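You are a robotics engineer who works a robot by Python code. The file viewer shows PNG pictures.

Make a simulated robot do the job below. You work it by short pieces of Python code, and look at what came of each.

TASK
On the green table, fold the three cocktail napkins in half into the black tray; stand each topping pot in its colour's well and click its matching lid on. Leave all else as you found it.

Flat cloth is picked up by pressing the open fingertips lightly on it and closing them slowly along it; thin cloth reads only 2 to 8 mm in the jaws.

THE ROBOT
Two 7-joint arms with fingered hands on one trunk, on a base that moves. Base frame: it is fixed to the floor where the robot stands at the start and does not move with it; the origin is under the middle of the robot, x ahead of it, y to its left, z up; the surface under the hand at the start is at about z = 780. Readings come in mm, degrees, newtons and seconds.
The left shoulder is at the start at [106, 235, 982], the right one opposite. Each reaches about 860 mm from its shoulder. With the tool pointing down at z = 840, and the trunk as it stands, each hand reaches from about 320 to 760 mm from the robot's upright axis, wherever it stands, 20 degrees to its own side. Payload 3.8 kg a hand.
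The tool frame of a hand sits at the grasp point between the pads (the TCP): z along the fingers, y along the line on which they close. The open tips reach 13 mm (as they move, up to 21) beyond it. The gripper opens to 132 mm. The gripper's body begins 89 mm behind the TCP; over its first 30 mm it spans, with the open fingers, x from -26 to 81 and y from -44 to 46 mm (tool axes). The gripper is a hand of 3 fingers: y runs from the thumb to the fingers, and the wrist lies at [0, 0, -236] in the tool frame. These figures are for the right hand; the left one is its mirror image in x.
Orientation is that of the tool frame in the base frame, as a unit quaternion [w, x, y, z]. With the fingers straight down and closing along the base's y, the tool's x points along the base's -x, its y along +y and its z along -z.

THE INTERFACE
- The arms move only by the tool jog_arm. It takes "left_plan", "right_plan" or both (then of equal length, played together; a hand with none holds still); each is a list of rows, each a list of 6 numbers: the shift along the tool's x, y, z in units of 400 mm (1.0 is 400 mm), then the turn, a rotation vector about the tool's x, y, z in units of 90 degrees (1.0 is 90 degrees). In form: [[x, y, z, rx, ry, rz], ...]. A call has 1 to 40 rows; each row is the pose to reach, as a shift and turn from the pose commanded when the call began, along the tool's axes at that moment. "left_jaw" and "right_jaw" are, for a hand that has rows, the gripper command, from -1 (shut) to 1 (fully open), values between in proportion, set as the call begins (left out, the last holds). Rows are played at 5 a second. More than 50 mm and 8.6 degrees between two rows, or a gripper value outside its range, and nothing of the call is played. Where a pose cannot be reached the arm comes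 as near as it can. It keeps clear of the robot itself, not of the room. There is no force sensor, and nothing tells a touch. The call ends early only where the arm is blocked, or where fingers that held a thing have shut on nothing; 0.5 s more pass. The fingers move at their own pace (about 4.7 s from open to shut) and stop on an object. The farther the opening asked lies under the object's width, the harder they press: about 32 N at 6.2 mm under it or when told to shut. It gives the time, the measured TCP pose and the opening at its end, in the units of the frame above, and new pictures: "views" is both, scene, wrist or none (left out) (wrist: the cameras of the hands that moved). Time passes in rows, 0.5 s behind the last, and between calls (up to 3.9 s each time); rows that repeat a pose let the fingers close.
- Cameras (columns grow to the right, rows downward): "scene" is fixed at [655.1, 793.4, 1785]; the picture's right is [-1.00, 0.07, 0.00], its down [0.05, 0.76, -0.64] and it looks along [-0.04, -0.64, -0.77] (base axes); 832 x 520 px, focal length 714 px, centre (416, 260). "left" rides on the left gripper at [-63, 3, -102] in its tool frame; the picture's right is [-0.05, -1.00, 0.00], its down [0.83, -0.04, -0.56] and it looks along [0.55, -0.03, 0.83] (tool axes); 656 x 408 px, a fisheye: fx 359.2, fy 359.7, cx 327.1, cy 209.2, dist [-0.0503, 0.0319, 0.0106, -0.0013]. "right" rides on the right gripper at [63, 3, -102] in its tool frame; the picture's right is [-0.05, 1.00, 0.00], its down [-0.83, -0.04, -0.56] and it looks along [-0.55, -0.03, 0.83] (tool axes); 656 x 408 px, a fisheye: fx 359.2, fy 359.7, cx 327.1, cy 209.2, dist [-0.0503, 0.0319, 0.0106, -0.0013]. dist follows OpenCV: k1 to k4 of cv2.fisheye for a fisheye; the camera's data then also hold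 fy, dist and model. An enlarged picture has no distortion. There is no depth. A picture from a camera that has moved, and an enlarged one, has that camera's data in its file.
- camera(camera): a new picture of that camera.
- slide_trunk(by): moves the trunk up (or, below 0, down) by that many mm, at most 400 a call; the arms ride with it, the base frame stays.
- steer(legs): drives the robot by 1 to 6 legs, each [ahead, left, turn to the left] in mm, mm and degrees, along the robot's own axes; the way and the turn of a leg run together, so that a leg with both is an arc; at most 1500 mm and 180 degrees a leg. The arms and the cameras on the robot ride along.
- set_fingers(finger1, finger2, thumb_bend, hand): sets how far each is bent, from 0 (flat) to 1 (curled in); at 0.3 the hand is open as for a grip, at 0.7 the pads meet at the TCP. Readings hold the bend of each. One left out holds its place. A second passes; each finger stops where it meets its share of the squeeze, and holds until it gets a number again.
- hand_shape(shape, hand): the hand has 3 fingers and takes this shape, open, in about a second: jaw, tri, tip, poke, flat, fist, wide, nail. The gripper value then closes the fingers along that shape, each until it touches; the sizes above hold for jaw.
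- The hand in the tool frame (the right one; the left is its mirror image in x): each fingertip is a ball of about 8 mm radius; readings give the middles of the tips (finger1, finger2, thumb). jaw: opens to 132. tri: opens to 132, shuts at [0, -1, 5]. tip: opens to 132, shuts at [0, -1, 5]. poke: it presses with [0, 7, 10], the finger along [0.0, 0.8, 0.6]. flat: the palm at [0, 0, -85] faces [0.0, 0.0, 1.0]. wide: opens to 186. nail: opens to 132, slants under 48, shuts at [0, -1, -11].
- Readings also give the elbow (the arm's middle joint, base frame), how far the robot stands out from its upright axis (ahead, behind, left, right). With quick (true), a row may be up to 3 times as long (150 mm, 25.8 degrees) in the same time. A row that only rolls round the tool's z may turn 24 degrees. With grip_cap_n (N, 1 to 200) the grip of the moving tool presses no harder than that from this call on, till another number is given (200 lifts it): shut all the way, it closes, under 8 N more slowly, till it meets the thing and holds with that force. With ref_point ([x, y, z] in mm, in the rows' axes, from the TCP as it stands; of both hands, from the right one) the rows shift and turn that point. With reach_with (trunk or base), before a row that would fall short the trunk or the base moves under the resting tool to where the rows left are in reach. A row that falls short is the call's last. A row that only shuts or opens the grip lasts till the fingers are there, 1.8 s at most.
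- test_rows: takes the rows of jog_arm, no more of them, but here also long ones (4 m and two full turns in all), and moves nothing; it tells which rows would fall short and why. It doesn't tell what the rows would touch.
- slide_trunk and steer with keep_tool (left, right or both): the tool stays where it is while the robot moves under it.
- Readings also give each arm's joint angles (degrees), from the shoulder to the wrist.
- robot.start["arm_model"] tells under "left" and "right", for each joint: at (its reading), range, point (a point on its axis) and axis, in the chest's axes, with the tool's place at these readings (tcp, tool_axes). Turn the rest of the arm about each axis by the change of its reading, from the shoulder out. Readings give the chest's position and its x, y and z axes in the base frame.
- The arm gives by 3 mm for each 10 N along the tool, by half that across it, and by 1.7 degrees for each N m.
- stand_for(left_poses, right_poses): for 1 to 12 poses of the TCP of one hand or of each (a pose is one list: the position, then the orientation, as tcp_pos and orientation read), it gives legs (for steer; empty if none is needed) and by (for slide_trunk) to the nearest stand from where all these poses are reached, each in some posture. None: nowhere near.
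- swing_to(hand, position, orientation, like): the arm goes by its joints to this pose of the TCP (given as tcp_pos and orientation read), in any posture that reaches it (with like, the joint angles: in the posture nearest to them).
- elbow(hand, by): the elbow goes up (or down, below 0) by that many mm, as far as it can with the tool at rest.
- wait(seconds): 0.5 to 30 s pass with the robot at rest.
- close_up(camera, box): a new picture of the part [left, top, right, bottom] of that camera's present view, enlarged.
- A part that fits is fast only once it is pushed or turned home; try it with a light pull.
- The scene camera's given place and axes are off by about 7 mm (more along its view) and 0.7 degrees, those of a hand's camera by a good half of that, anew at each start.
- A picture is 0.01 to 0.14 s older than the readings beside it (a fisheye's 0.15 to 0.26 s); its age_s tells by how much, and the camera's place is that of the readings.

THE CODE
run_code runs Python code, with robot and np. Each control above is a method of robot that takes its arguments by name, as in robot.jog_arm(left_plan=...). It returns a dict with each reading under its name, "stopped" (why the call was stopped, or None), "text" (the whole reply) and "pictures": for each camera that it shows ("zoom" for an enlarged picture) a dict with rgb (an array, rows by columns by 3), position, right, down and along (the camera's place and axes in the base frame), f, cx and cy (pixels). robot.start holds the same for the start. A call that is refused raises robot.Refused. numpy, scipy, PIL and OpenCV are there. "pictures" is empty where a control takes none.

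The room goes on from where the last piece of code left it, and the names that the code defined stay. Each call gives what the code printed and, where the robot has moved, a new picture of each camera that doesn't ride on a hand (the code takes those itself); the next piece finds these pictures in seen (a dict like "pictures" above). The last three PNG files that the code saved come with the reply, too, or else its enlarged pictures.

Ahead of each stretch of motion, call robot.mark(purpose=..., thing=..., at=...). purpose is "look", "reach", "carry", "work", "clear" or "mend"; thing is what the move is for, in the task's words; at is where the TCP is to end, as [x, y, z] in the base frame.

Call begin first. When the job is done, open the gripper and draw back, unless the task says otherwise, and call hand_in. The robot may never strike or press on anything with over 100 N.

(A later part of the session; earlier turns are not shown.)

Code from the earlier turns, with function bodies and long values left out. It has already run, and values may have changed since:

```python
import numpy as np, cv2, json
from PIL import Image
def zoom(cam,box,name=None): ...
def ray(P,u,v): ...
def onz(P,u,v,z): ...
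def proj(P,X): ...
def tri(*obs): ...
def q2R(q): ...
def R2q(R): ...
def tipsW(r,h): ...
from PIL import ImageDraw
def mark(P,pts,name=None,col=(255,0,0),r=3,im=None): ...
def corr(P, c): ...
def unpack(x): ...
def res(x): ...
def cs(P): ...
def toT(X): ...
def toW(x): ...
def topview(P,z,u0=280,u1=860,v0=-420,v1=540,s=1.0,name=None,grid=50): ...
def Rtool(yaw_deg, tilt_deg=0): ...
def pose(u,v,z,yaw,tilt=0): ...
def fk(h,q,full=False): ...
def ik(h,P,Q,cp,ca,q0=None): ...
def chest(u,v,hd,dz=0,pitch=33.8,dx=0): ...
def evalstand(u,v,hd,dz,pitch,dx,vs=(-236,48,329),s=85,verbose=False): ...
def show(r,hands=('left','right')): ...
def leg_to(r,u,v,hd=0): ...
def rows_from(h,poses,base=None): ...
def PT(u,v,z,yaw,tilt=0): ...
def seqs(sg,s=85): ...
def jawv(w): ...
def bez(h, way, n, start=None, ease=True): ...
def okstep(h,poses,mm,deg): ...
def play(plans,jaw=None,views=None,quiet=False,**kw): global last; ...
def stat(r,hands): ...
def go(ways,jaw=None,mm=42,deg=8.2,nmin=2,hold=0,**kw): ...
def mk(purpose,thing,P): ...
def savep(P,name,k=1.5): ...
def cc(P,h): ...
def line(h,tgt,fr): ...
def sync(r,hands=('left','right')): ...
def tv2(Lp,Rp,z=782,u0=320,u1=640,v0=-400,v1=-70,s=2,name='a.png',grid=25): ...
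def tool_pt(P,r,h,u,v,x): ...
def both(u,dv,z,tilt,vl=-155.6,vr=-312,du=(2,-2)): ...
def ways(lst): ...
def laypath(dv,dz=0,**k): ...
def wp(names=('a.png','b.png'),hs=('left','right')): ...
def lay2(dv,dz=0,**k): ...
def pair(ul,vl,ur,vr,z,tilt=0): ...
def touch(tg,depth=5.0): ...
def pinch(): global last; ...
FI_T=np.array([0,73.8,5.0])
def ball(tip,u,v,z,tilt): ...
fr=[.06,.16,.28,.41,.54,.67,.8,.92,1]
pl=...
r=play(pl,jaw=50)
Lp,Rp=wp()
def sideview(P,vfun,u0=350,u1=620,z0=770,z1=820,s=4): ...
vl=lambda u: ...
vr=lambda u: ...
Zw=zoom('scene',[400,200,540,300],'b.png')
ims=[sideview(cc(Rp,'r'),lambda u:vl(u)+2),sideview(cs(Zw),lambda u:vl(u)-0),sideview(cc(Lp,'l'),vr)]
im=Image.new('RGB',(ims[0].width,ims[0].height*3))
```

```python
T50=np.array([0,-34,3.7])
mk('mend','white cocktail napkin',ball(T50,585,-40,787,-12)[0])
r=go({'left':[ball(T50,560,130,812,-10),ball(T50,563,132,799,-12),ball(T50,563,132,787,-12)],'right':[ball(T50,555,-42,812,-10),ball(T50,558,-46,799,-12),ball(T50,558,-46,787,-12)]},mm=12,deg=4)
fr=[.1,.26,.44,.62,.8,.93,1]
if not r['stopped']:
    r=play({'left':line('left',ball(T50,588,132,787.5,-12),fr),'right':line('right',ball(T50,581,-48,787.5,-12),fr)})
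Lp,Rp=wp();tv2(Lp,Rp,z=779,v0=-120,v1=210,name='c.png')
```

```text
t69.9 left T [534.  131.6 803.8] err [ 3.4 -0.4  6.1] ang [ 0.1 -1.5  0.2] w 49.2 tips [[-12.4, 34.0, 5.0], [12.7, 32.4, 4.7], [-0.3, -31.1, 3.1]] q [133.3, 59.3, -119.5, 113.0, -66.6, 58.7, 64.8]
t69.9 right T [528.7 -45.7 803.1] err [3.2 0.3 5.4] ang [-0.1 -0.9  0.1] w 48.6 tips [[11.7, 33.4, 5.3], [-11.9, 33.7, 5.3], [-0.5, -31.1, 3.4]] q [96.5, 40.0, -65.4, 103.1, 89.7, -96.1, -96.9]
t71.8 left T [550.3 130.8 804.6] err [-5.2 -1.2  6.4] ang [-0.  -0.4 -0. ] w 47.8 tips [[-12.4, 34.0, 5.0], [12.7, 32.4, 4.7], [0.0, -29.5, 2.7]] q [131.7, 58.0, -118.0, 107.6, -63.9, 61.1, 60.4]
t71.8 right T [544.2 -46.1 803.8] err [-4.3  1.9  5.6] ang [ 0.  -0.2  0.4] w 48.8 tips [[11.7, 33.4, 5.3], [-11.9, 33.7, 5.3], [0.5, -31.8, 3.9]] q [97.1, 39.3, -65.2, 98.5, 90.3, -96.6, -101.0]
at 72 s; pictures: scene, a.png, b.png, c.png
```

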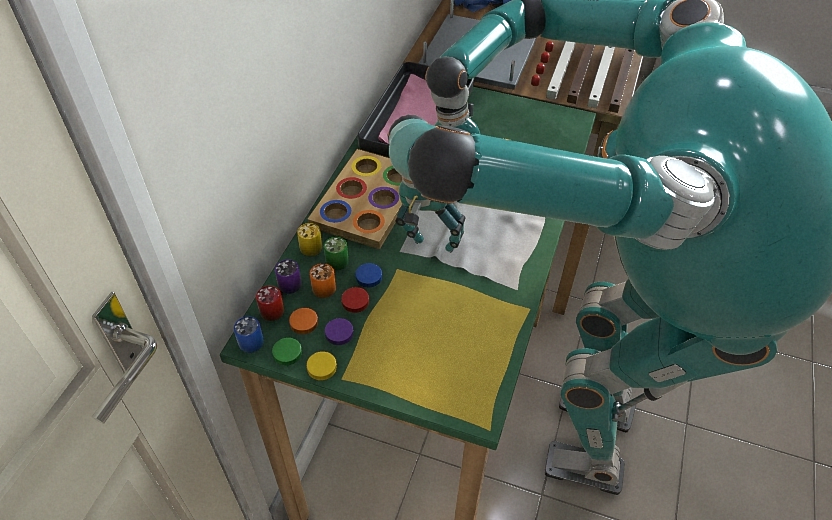

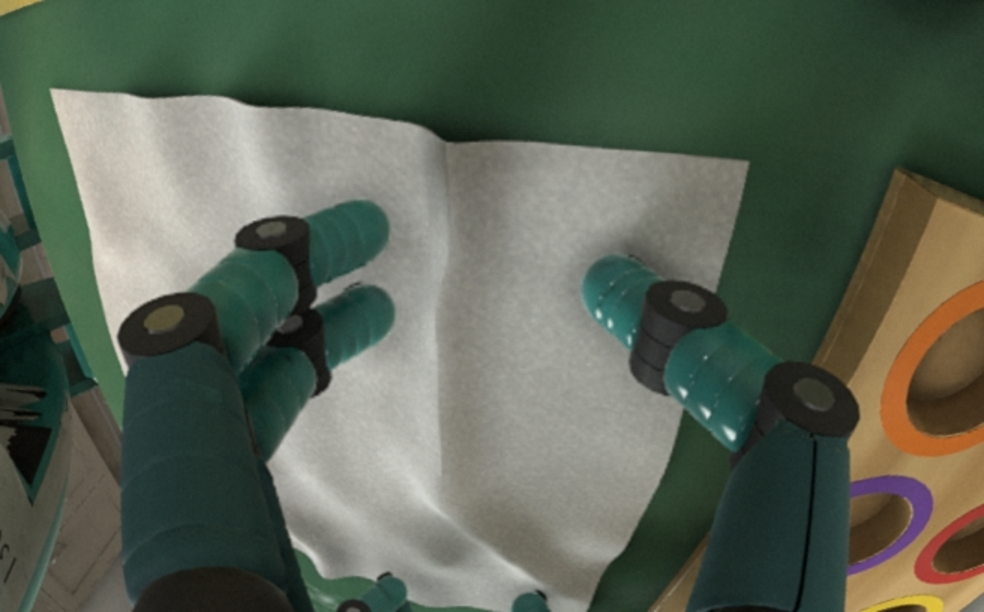

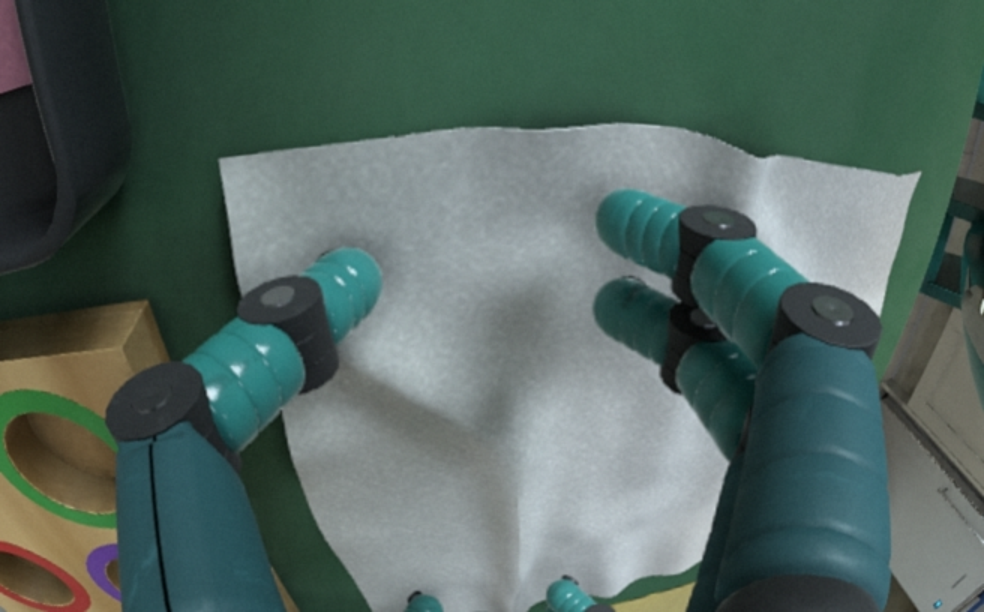

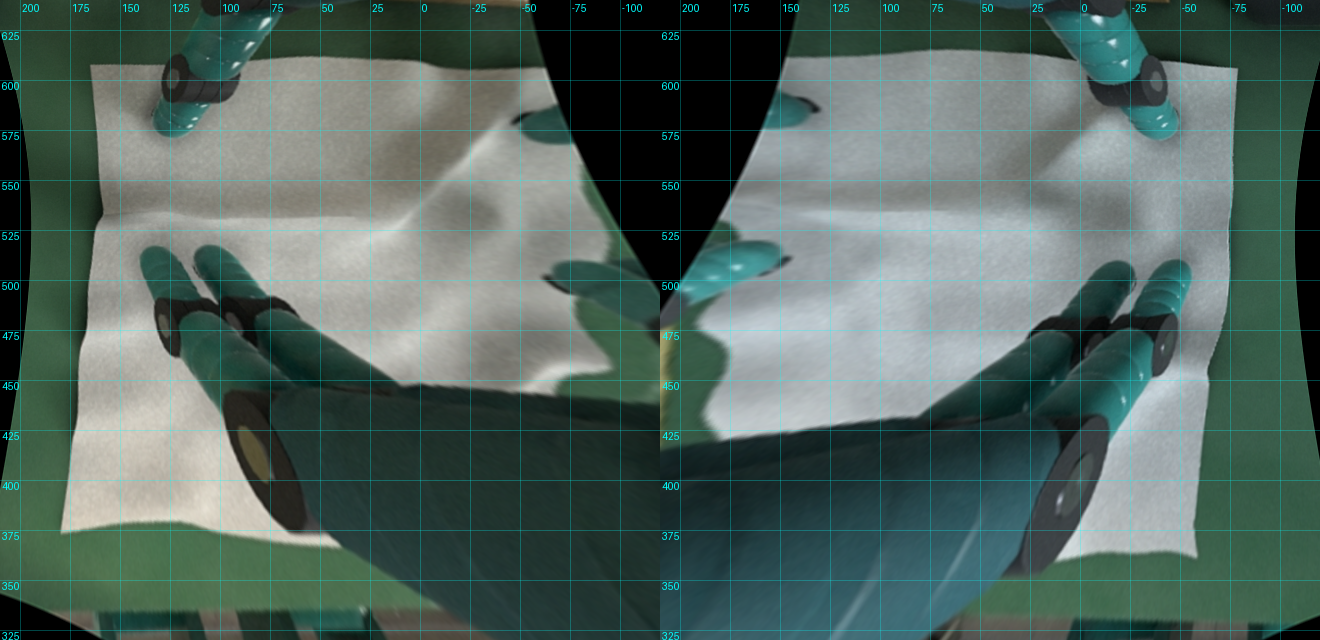

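```python
fr=[.35,.7,1]
r=play({'left':line('left',ball(T50,595,132,789.5,-12),fr),'right':line('right',ball(T50,582,-48,789.5,-12),fr)},quiet=True)
mk('reach','white cocktail napkin',toW([487,-30,797]))
r=go({'left':[ball(T50,593,132,806,-11),PT(525,127,826,90,-4),PT(496,124,818,90,0)],'right':[ball(T50,580,-47,806,-11),PT(515,-36,826,90,-4),PT(487,-28,818,90,0)]},mm=18,deg=4)
Lp,Rp=wp();tv2(Lp,Rp,z=779,v0=-120,v1=210,name='c.png')
```

```text
t75.3 left T [495.8 123.7 818. ] err [-0.2 -0.3  0. ] ang [-0.1 -0.2 -0.1] w 50.2 tips [[-12.4, 34.0, 5.0], [12.7, 32.4, 4.7], [0.0, -34.2, 3.3]] q [140.2, 61.5, -122.7, 130.6, -84.6, 52.0, 87.2]
t75.3 right T [488.3 -27.1 817.8] err [ 1.3  0.9 -0.2] ang [ 0.1  0.2 -0.1] w 49.7 tips [[11.7, 33.4, 5.3], [-11.9, 33.7, 5.3], [0.1, -33.5, 4.0]] q [98.3, 38.5, -66.9, 118.5, 81.2, -96.4, -80.3]
at 75 s; pictures: scene, a.png, b.png, c.png
```

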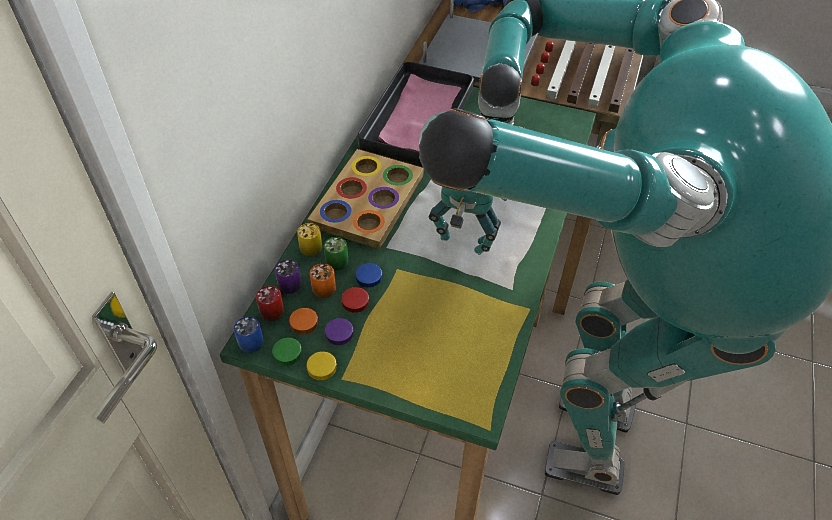

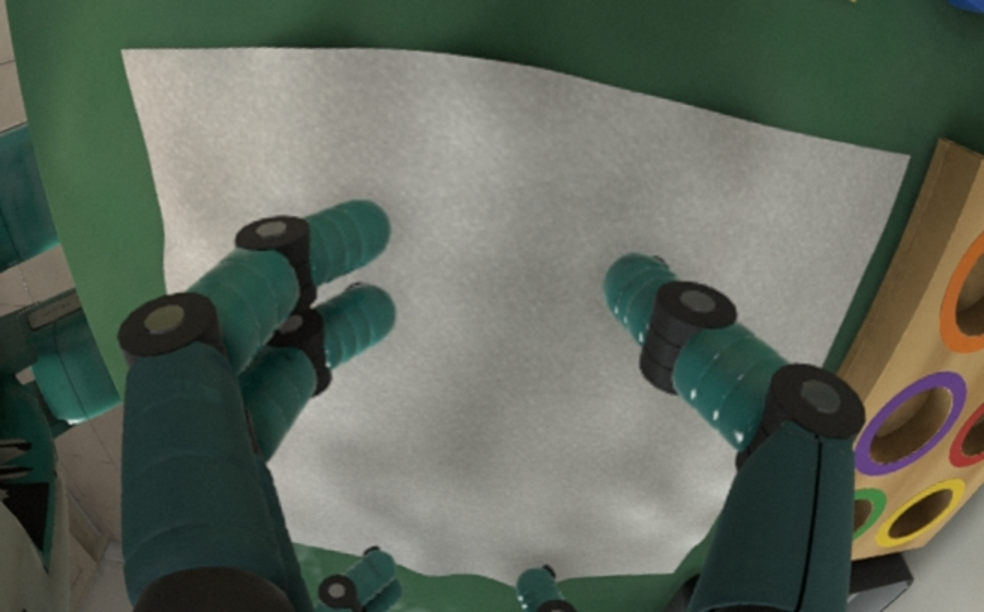

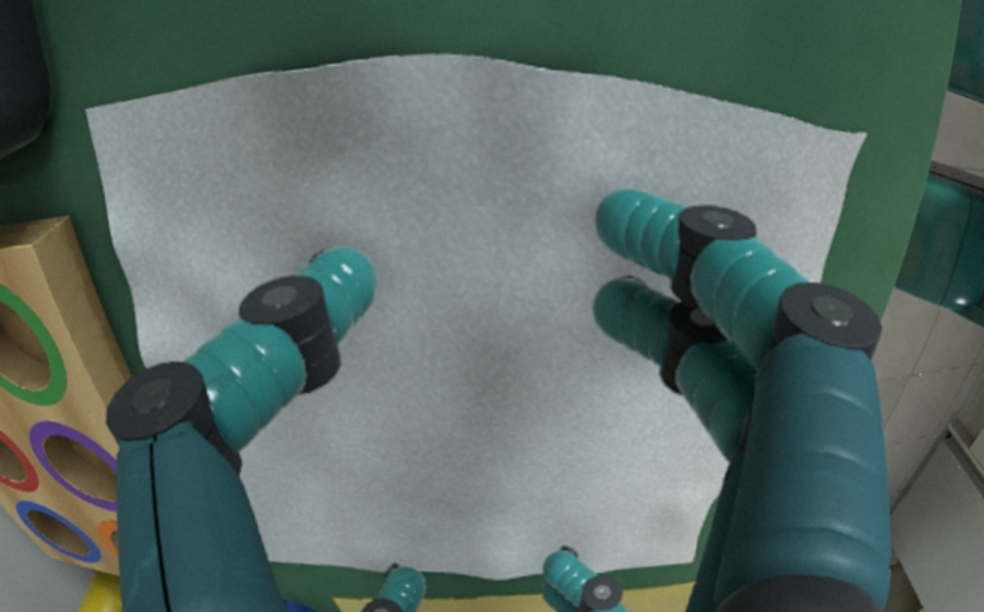

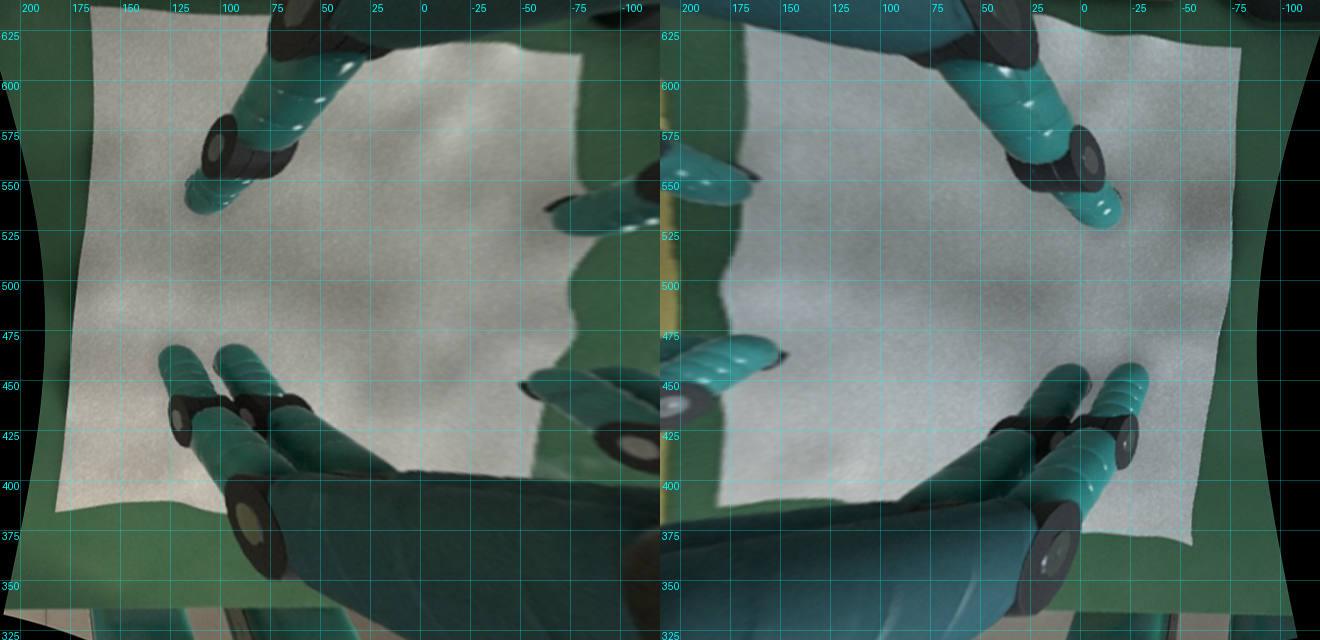

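```python
YW=85.7
r=touch({'left':PT(507,124,794,YW,0),'right':PT(495.5,-25,793.5,YW,0)},depth=3.5)
mk('work','white cocktail napkin',toW([495.5,-25,796]))
r=robot.set_fingers(finger1=0.63,finger2=0.63,thumb_bend=0.63,hand='right');stat(r,['right']);print(r['right_bend'],r['stopped']);last=r
Lp,Rp=wp();tv2(Lp,Rp,z=779,u0=330,u1=650,v0=-120,v1=210,name='c.png')
```

```text
t76.7 left T [506.7 123.5 798. ] err [-0.3 -0.5  4. ] ang [-0.2 -0.1  0.2] w 51.0 tips [[-11.9, 34.2, 5.0], [10.9, 33.8, 4.4], [0.4, -33.3, 4.1]] q [137.8, 59.5, -124.0, 127.5, -86.1, 50.0, 82.4]
t76.7 right T [495.4 -25.  797.1] err [-0.1 -0.   3.6] ang [ 0.1 -0.1  0.4] w 50.2 tips [[11.7, 33.4, 5.3], [-11.9, 33.7, 5.3], [0.1, -33.5, 4.0]] q [97.5, 38.0, -69.4, 116.2, 78.8, -94.1, -78.3]
t78.0 right T [492.7 -24.7 797.3] err [-2.8  0.3  3.8] ang [-0.   0.7  0.4] w 40.8 tips [[12.0, 30.2, 6.2], [-11.8, 19.8, 5.1], [-0.4, -25.1, 4.3]] q [97.5, 37.9, -69.3, 115.9, 79.7, -94.3, -78.3]
[0.57, 0.63, 0.6] None
at 78 s; pictures: scene, a.png, b.png, c.png
```

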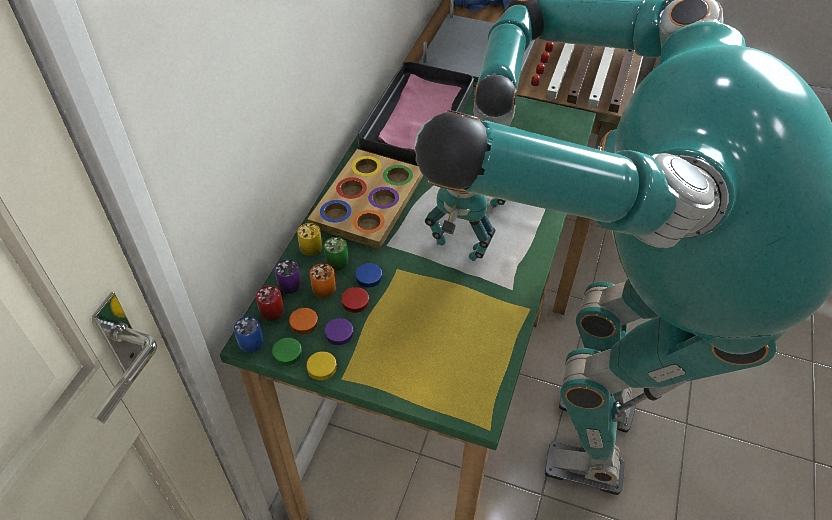

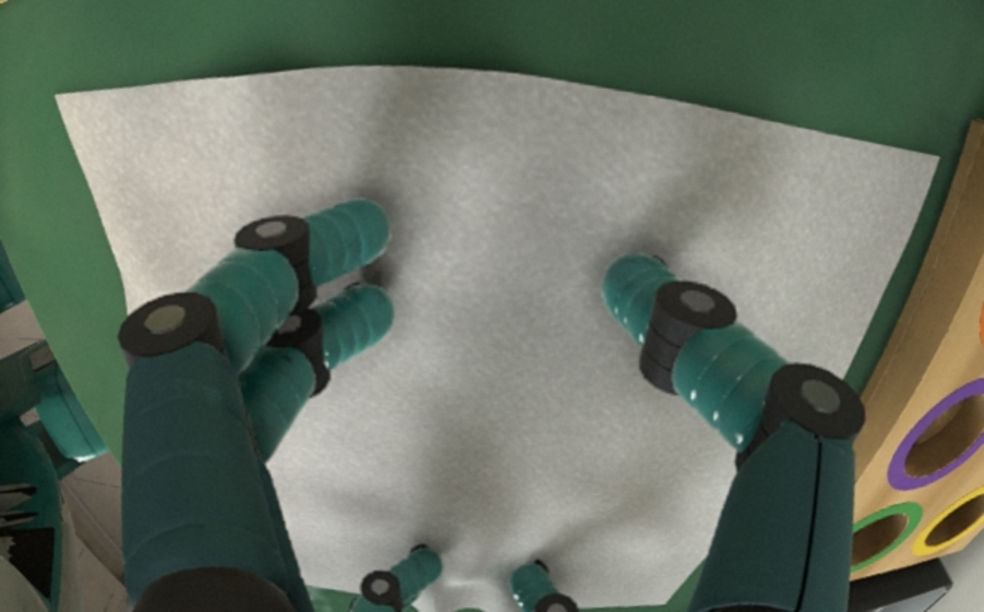

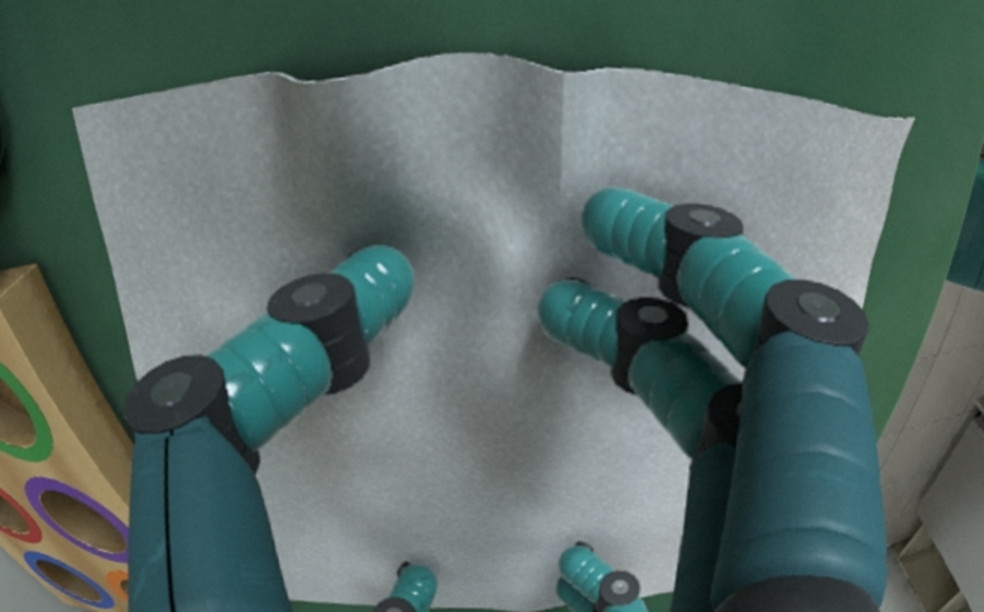

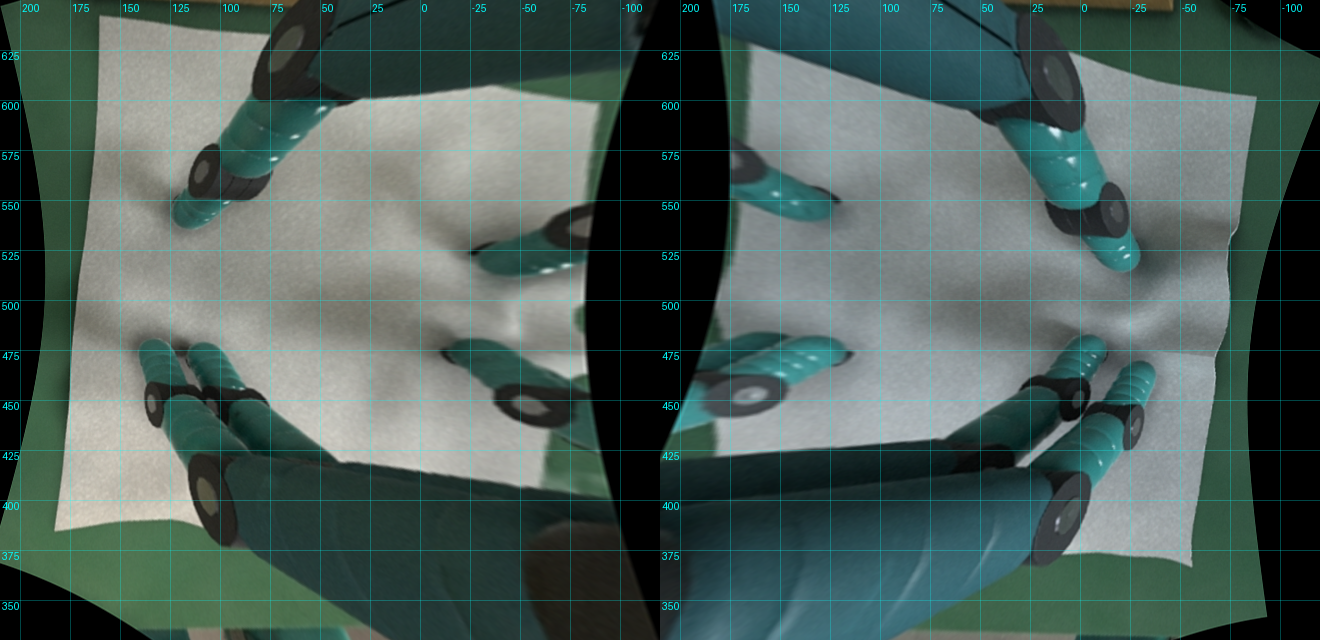

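```python
r=play({'left':[PT(507,124,796.2,YW,0)],'right':[PT(495.5,-25,795.4,YW,0)]})
r=robot.set_fingers(finger1=0.64,finger2=0.64,thumb_bend=0.64,hand='left');stat(r,['left']);print(r['left_bend'],r['stopped'])
r=robot.set_fingers(finger1=0.66,finger2=0.66,thumb_bend=0.66,hand='right');stat(r,['right']);print(r['right_bend'],r['stopped']);last=r
Lp,Rp=wp();tv2(Lp,Rp,z=779,u0=330,u1=650,v0=-120,v1=210,name='c.png')
```

```text
t78.6 left T [505.9 123.2 798.6] err [-1.1 -0.8  2.4] ang [-0.1  0.1  0.1] w 48.8 tips [[-11.8, 32.7, 6.5], [11.5, 31.5, 4.7], [0.0, -33.9, 4.3]] q [137.9, 59.4, -123.9, 127.6, -85.8, 50.2, 82.2]
t78.6 right T [493.1 -24.8 797.8] err [-2.4  0.2  2.4] ang [-0.   0.7  0.4] w 34.2 tips [[12.2, 29.6, 6.3], [-11.8, 19.8, 5.1], [0.0, -18.7, 3.9]] q [97.5, 37.9, -69.2, 116.0, 79.6, -94.3, -78.2]
t79.7 left T [503.2 123.5 799.6] err [-3.8 -0.5  3.4] ang [0.1 0.8 0.1] w 35.6 tips [[-11.8, 30.0, 7.9], [12.7, 18.5, 5.2], [-0.1, -18.4, 3.5]] q [137.9, 59.4, -123.7, 127.5, -84.7, 50.5, 81.6]
[0.56, 0.64, 0.64] None
t80.6 right T [492.9 -24.3 798.6] err [-2.6  0.7  3.2] ang [-0.   0.6  0.2] w 26.4 tips [[11.5, 24.8, 6.6], [-11.7, 14.7, 4.3], [0.4, -16.2, 4.3]] q [97.6, 37.9, -69.2, 116.1, 79.5, -94.3, -78.1]
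[0.6, 0.66, 0.66] None
at 81 s; pictures: scene, a.png, b.png, c.png
```

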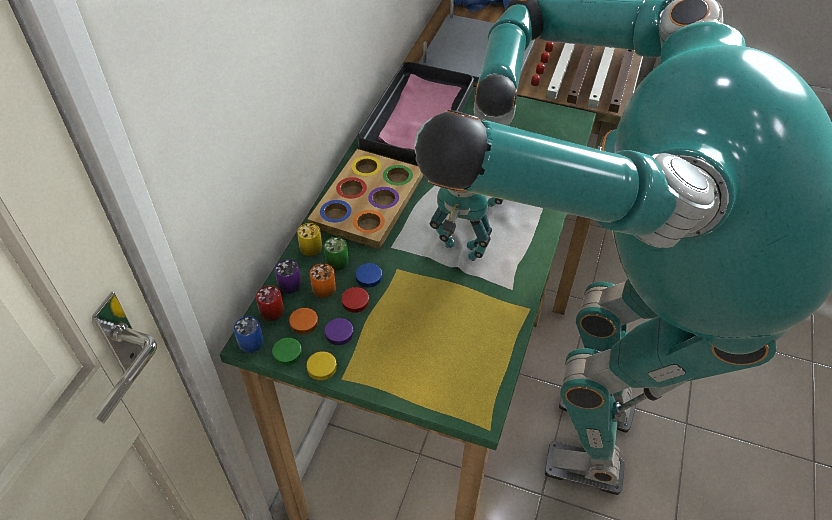

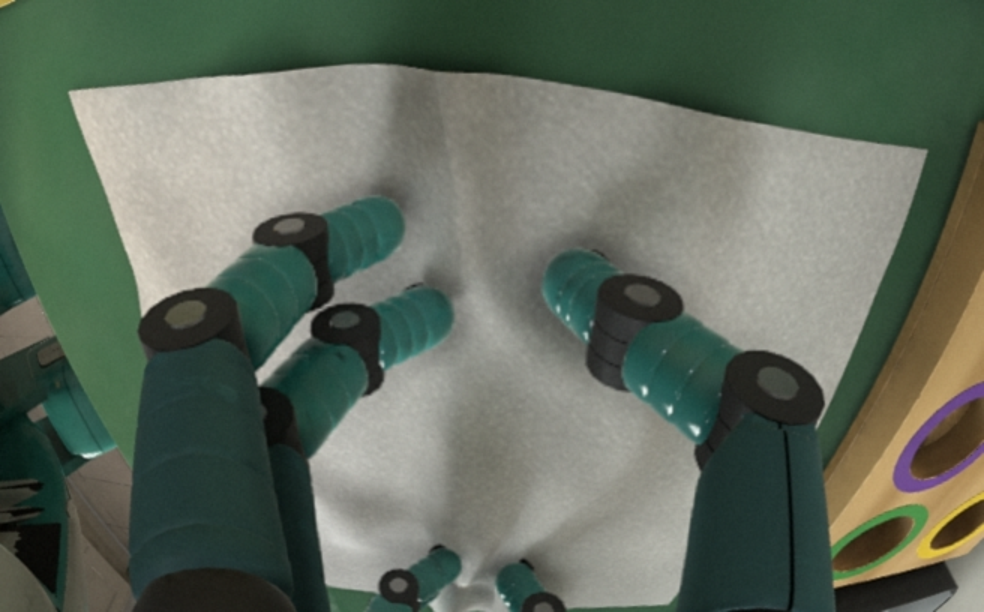

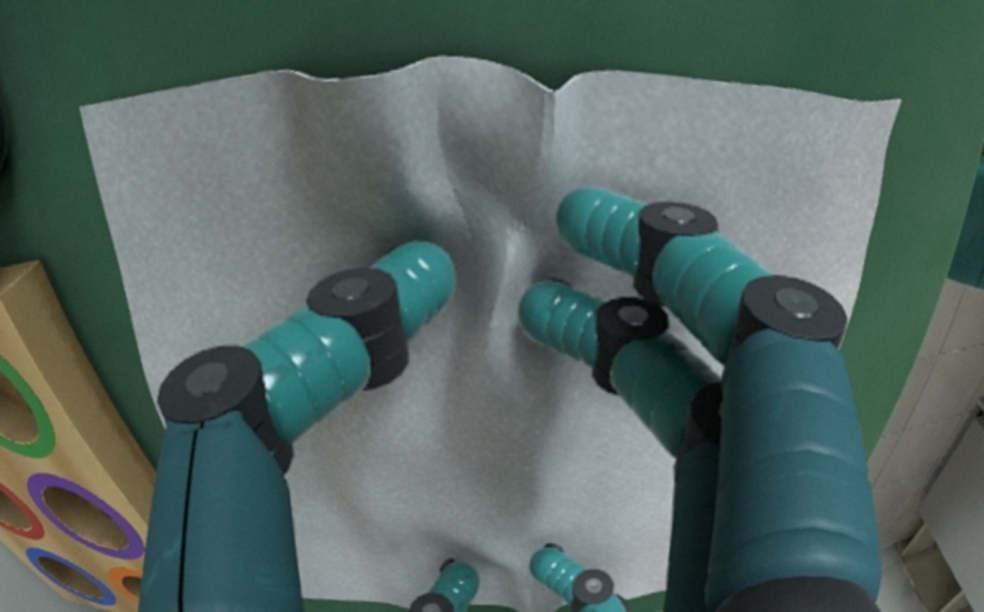

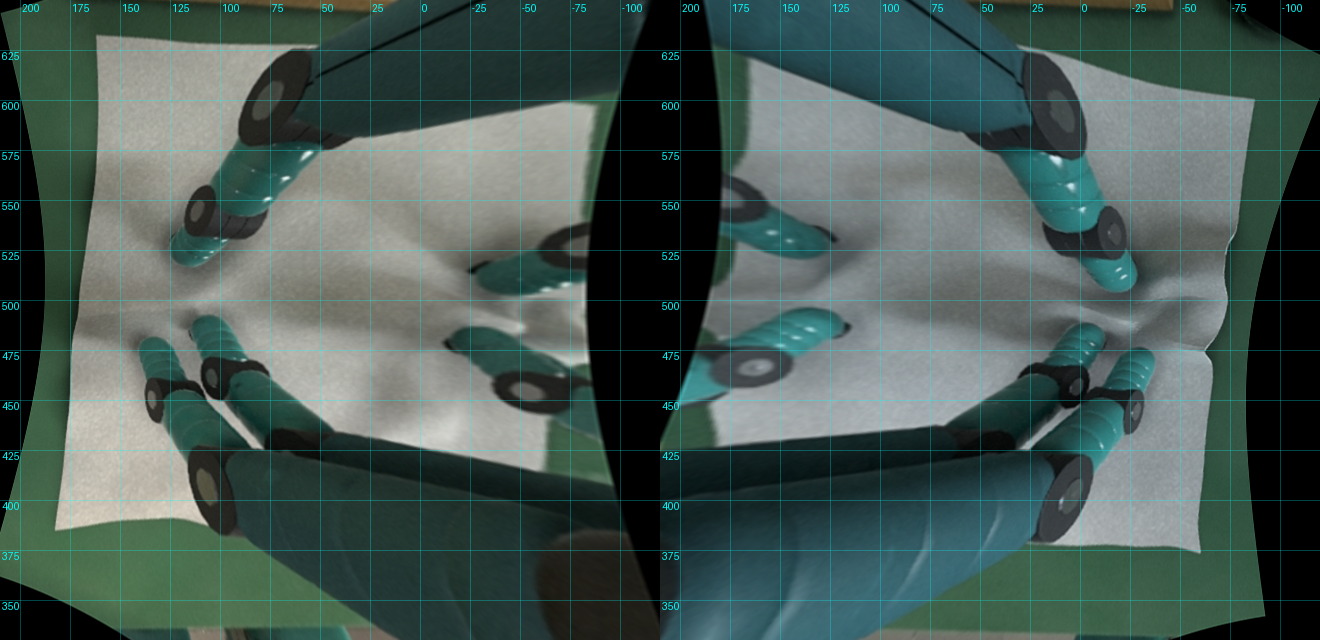

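```python
fr=[.2,.45,.7,.9,1]
r=play({'left':line('left',PT(522,123,798.2,YW,4),fr),'right':line('right',PT(500.5,-25,797.2,YW,4),fr)})
print(r['left_bend'],r['right_bend'])
Lp,Rp=wp();tv2(Lp,Rp,z=781,u0=330,u1=650,v0=-120,v1=210,name='c.png')
```

```text
t82.0 left T [518.7 122.9 800.5] err [-3.3 -0.1  2.3] ang [0.5 0.4 0.1] w 31.0 tips [[-12.2, 24.7, 6.1], [12.7, 18.5, 5.2], [-0.1, -18.4, 3.5]] q [138.5, 58.9, -124.1, 127.8, -90.3, 50.3, 85.9]
t82.0 right T [498.5 -24.1 799.4] err [-2.   0.9  2.2] ang [0.1 0.4 0.3] w 22.8 tips [[12.4, 20.3, 5.9], [-11.7, 14.7, 4.3], [0.4, -16.2, 4.3]] q [98.2, 38.0, -70.2, 118.2, 75.7, -94.5, -76.1]
[0.59, 0.64, 0.64] [0.62, 0.66, 0.66]
at 82 s; pictures: scene, a.png, b.png, c.png
```

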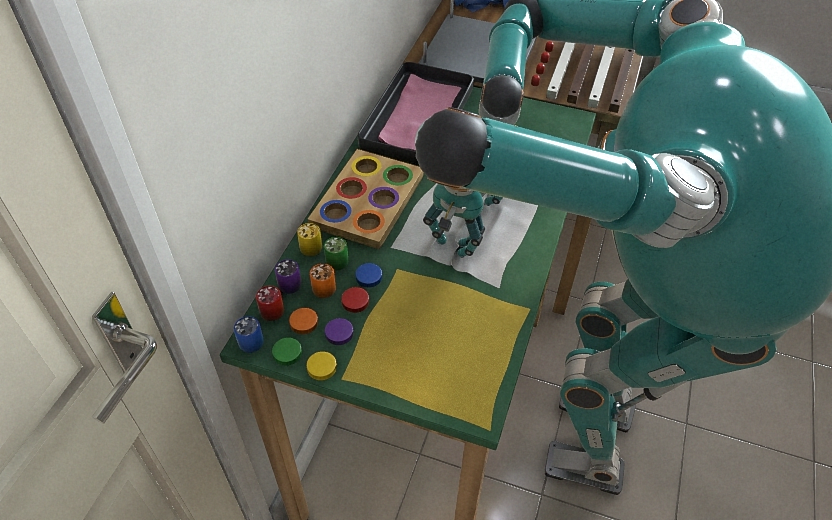

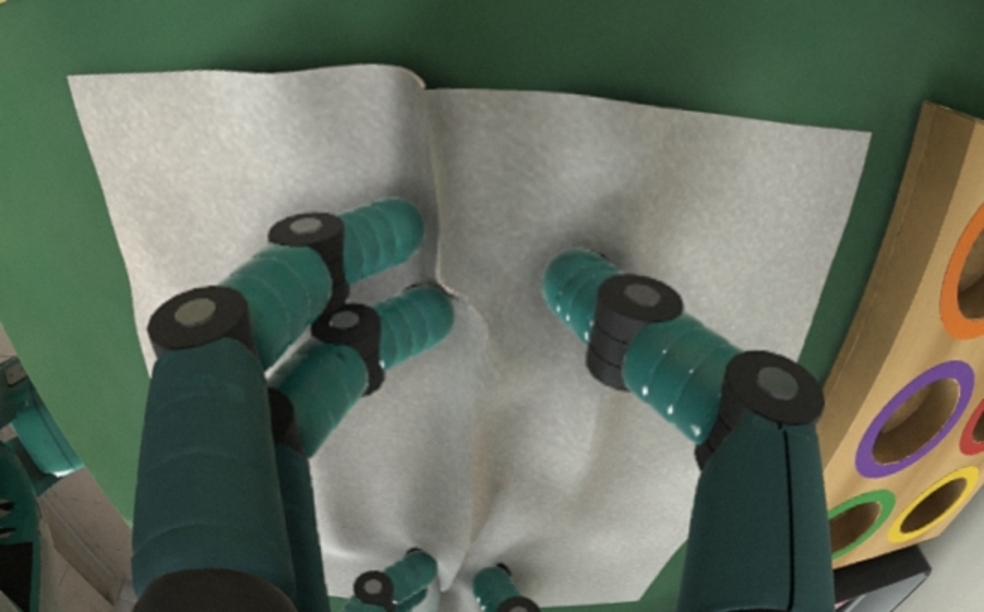

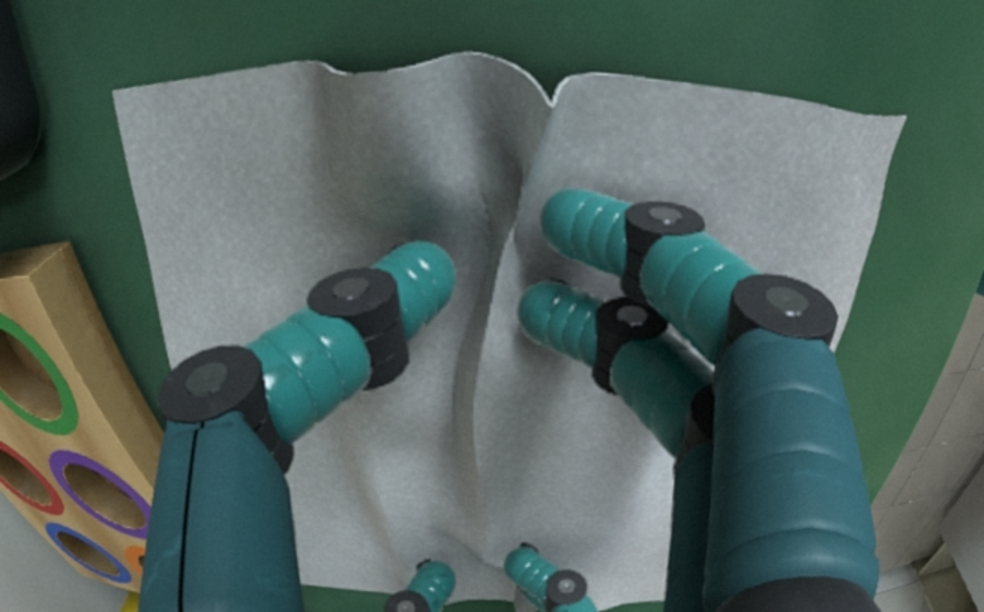

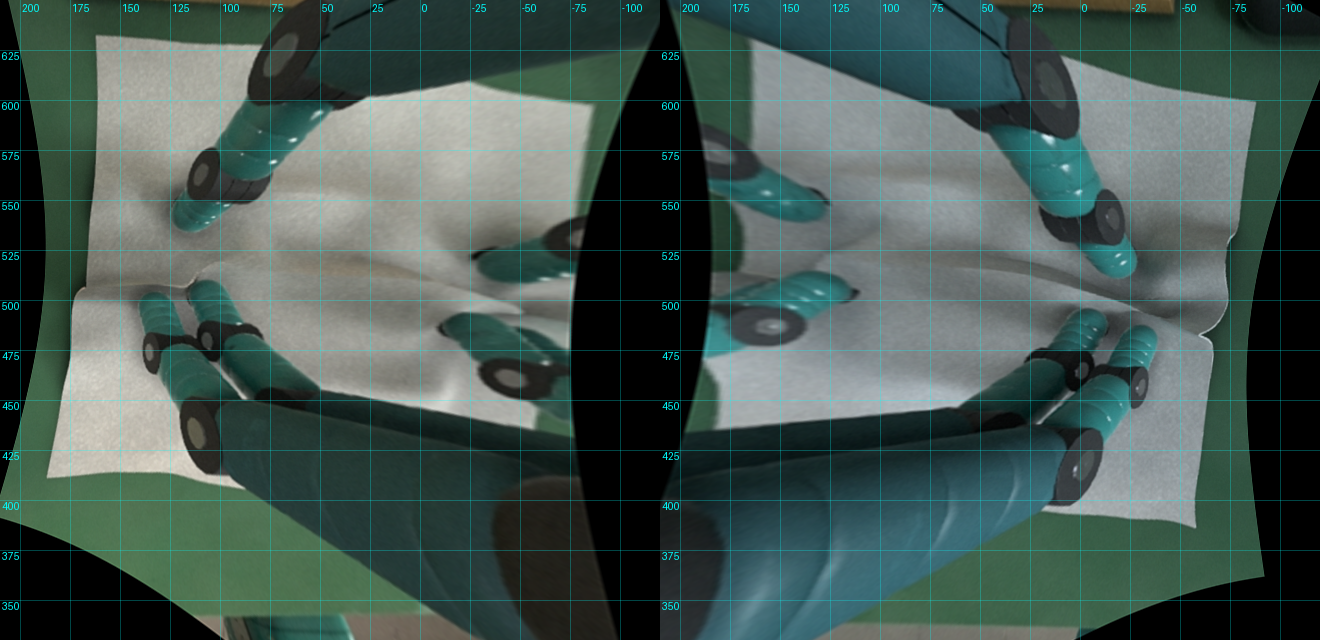

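```python
fr=[.5,1]
r=play({'left':line('left',PT(519.5,123,796.8,YW,-4),fr),'right':line('right',PT(498.5,-25,795.8,YW,-4),fr)})
r=robot.set_fingers(finger1=0.64,finger2=0.64,thumb_bend=0.72,hand='left');stat(r,['left']);print(r['left_bend'],r['stopped'])
r=robot.set_fingers(finger1=0.66,finger2=0.66,thumb_bend=0.72,hand='right');stat(r,['right']);print(r['right_bend'],r['stopped']);last=r
Lp,Rp=wp();tv2(Lp,Rp,z=781,u0=330,u1=650,v0=-120,v1=210,name='c.png')
```

```text
t82.9 left T [521.4 122.9 799.4] err [ 1.9 -0.1  2.6] ang [-0.2 -0.5  0.1] w 23.2 tips [[-12.0, 19.0, 4.4], [12.7, 18.5, 5.2], [-0.2, -18.1, 3.9]] q [136.0, 59.3, -121.8, 121.7, -78.3, 52.5, 73.6]
t82.9 right T [500.5 -24.7 798. ] err [2.  0.3 2.2] ang [0.1 0.  0.3] w 17.5 tips [[12.0, 15.9, 5.6], [-11.7, 14.7, 4.3], [-0.1, -15.1, 3.6]] q [97.2, 37.9, -68.2, 112.4, 82.6, -94.1, -81.8]
t83.8 left T [521.5 122.7 798.5] err [ 2.  -0.3  1.7] ang [-0.2 -0.6  0. ] w 13.7 tips [[-12.9, 18.3, 4.5], [12.7, 18.5, 5.2], [-0.7, -8.4, 2.3]] q [135.8, 59.2, -121.8, 121.6, -78.3, 52.4, 73.5]
[0.64, 0.64, 0.7] None
t85.1 right T [500.8 -24.6 797.8] err [2.3 0.4 2. ] ang [ 0.2 -0.   0.3] w 6.4 tips [[11.9, 18.8, 6.6], [-11.8, 16.9, 5.7], [0.1, 0.7, 3.8]] q [97.2, 37.9, -68.2, 112.4, 82.6, -94.1, -81.8]
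[0.63, 0.64, 0.7] None
at 85 s; pictures: scene, a.png, b.png, c.png
```

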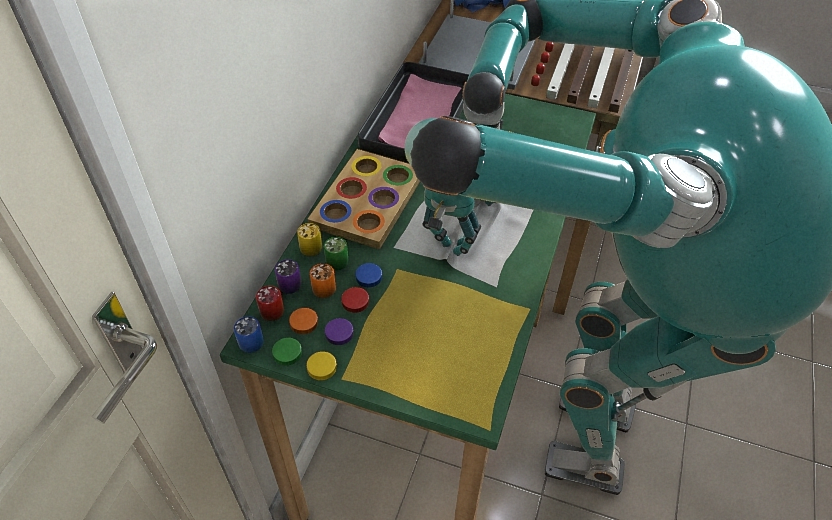

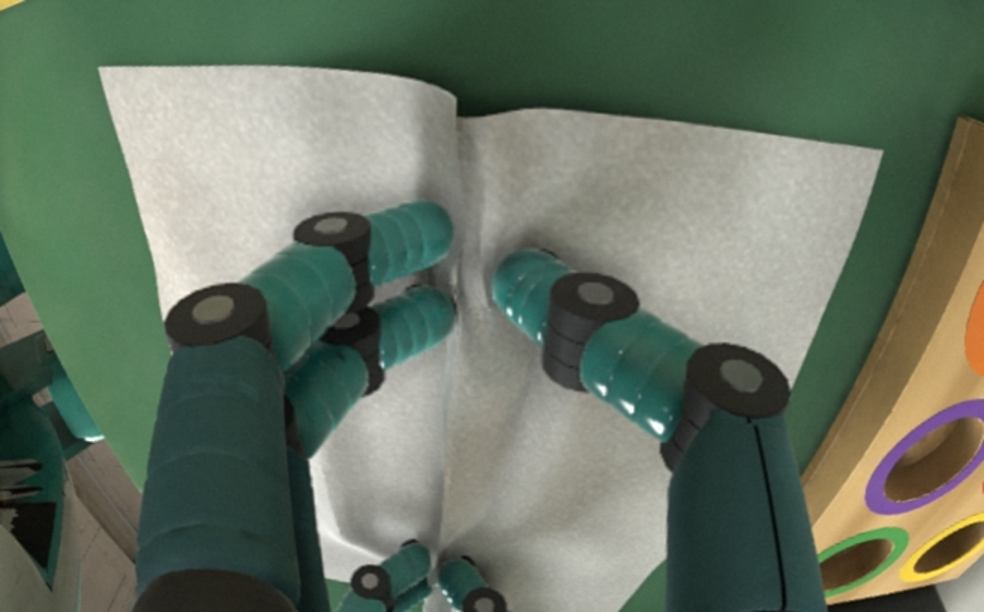

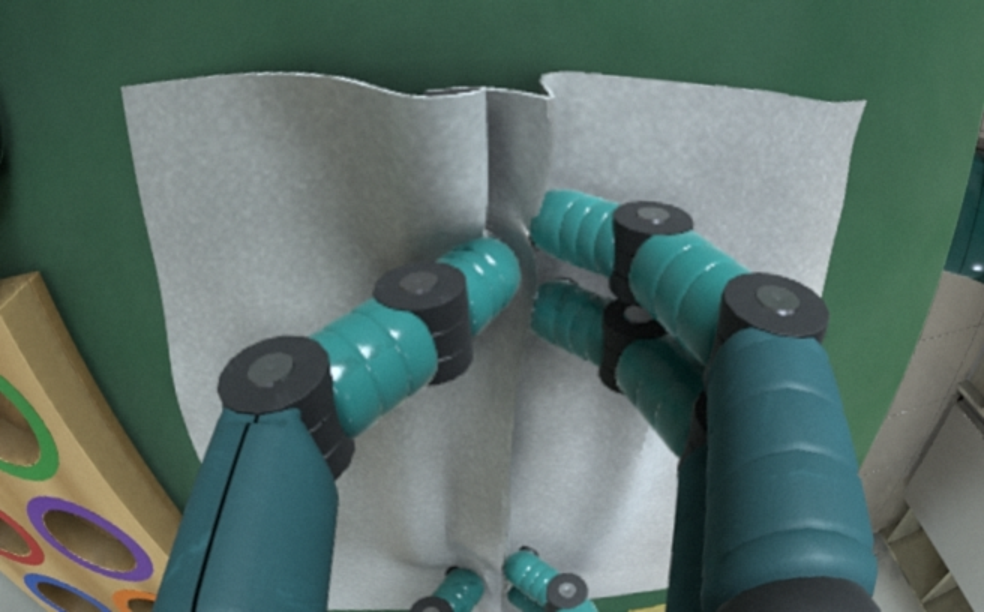

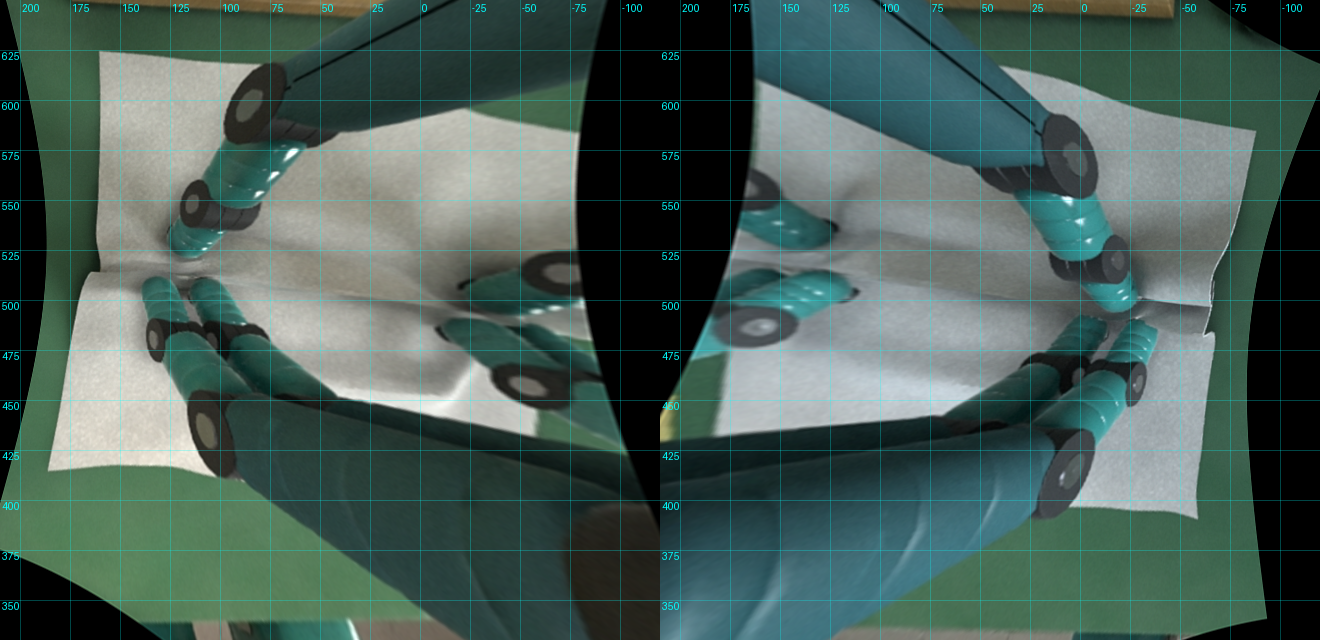

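```python
r=play({'left':[PT(519,123,796.8,YW,-3)]*5,'right':[PT(496,-25,796,YW,-3),PT(494,-25,796,YW,-2),PT(493,-25,796,YW,-2),PT(493,-25,796,YW,-2),PT(493,-25,796,YW,-2)]},jaw=0)
if r['stopped']: sync(r)
Lp,Rp=wp();tv2(Lp,Rp,z=781,u0=330,u1=650,v0=-120,v1=210,name='c.png')
```

```text
t86.6 left T [519.1 122.5 798.6] err [ 0.1 -0.5  1.8] ang [-0.1 -0.1  0. ] w 1.6 tips [[-12.4, 8.0, 4.2], [11.5, 7.4, 4.7], [-0.8, -7.5, 2.6]] q [137.2, 58.8, -123.2, 122.6, -78.9, 51.3, 74.6]
t86.6 right T [494.4 -24.1 798.1] err [1.4 0.9 2.1] ang [ 0.2 -0.  -0. ] w 0.0 tips [[11.1, 12.5, 3.8], [-11.9, 10.5, 6.1], [-0.8, -2.5, 4.3]] q [97.4, 37.9, -68.7, 115.1, 80.8, -94.3, -79.0]
at 87 s; pictures: scene, a.png, b.png, c.png
```

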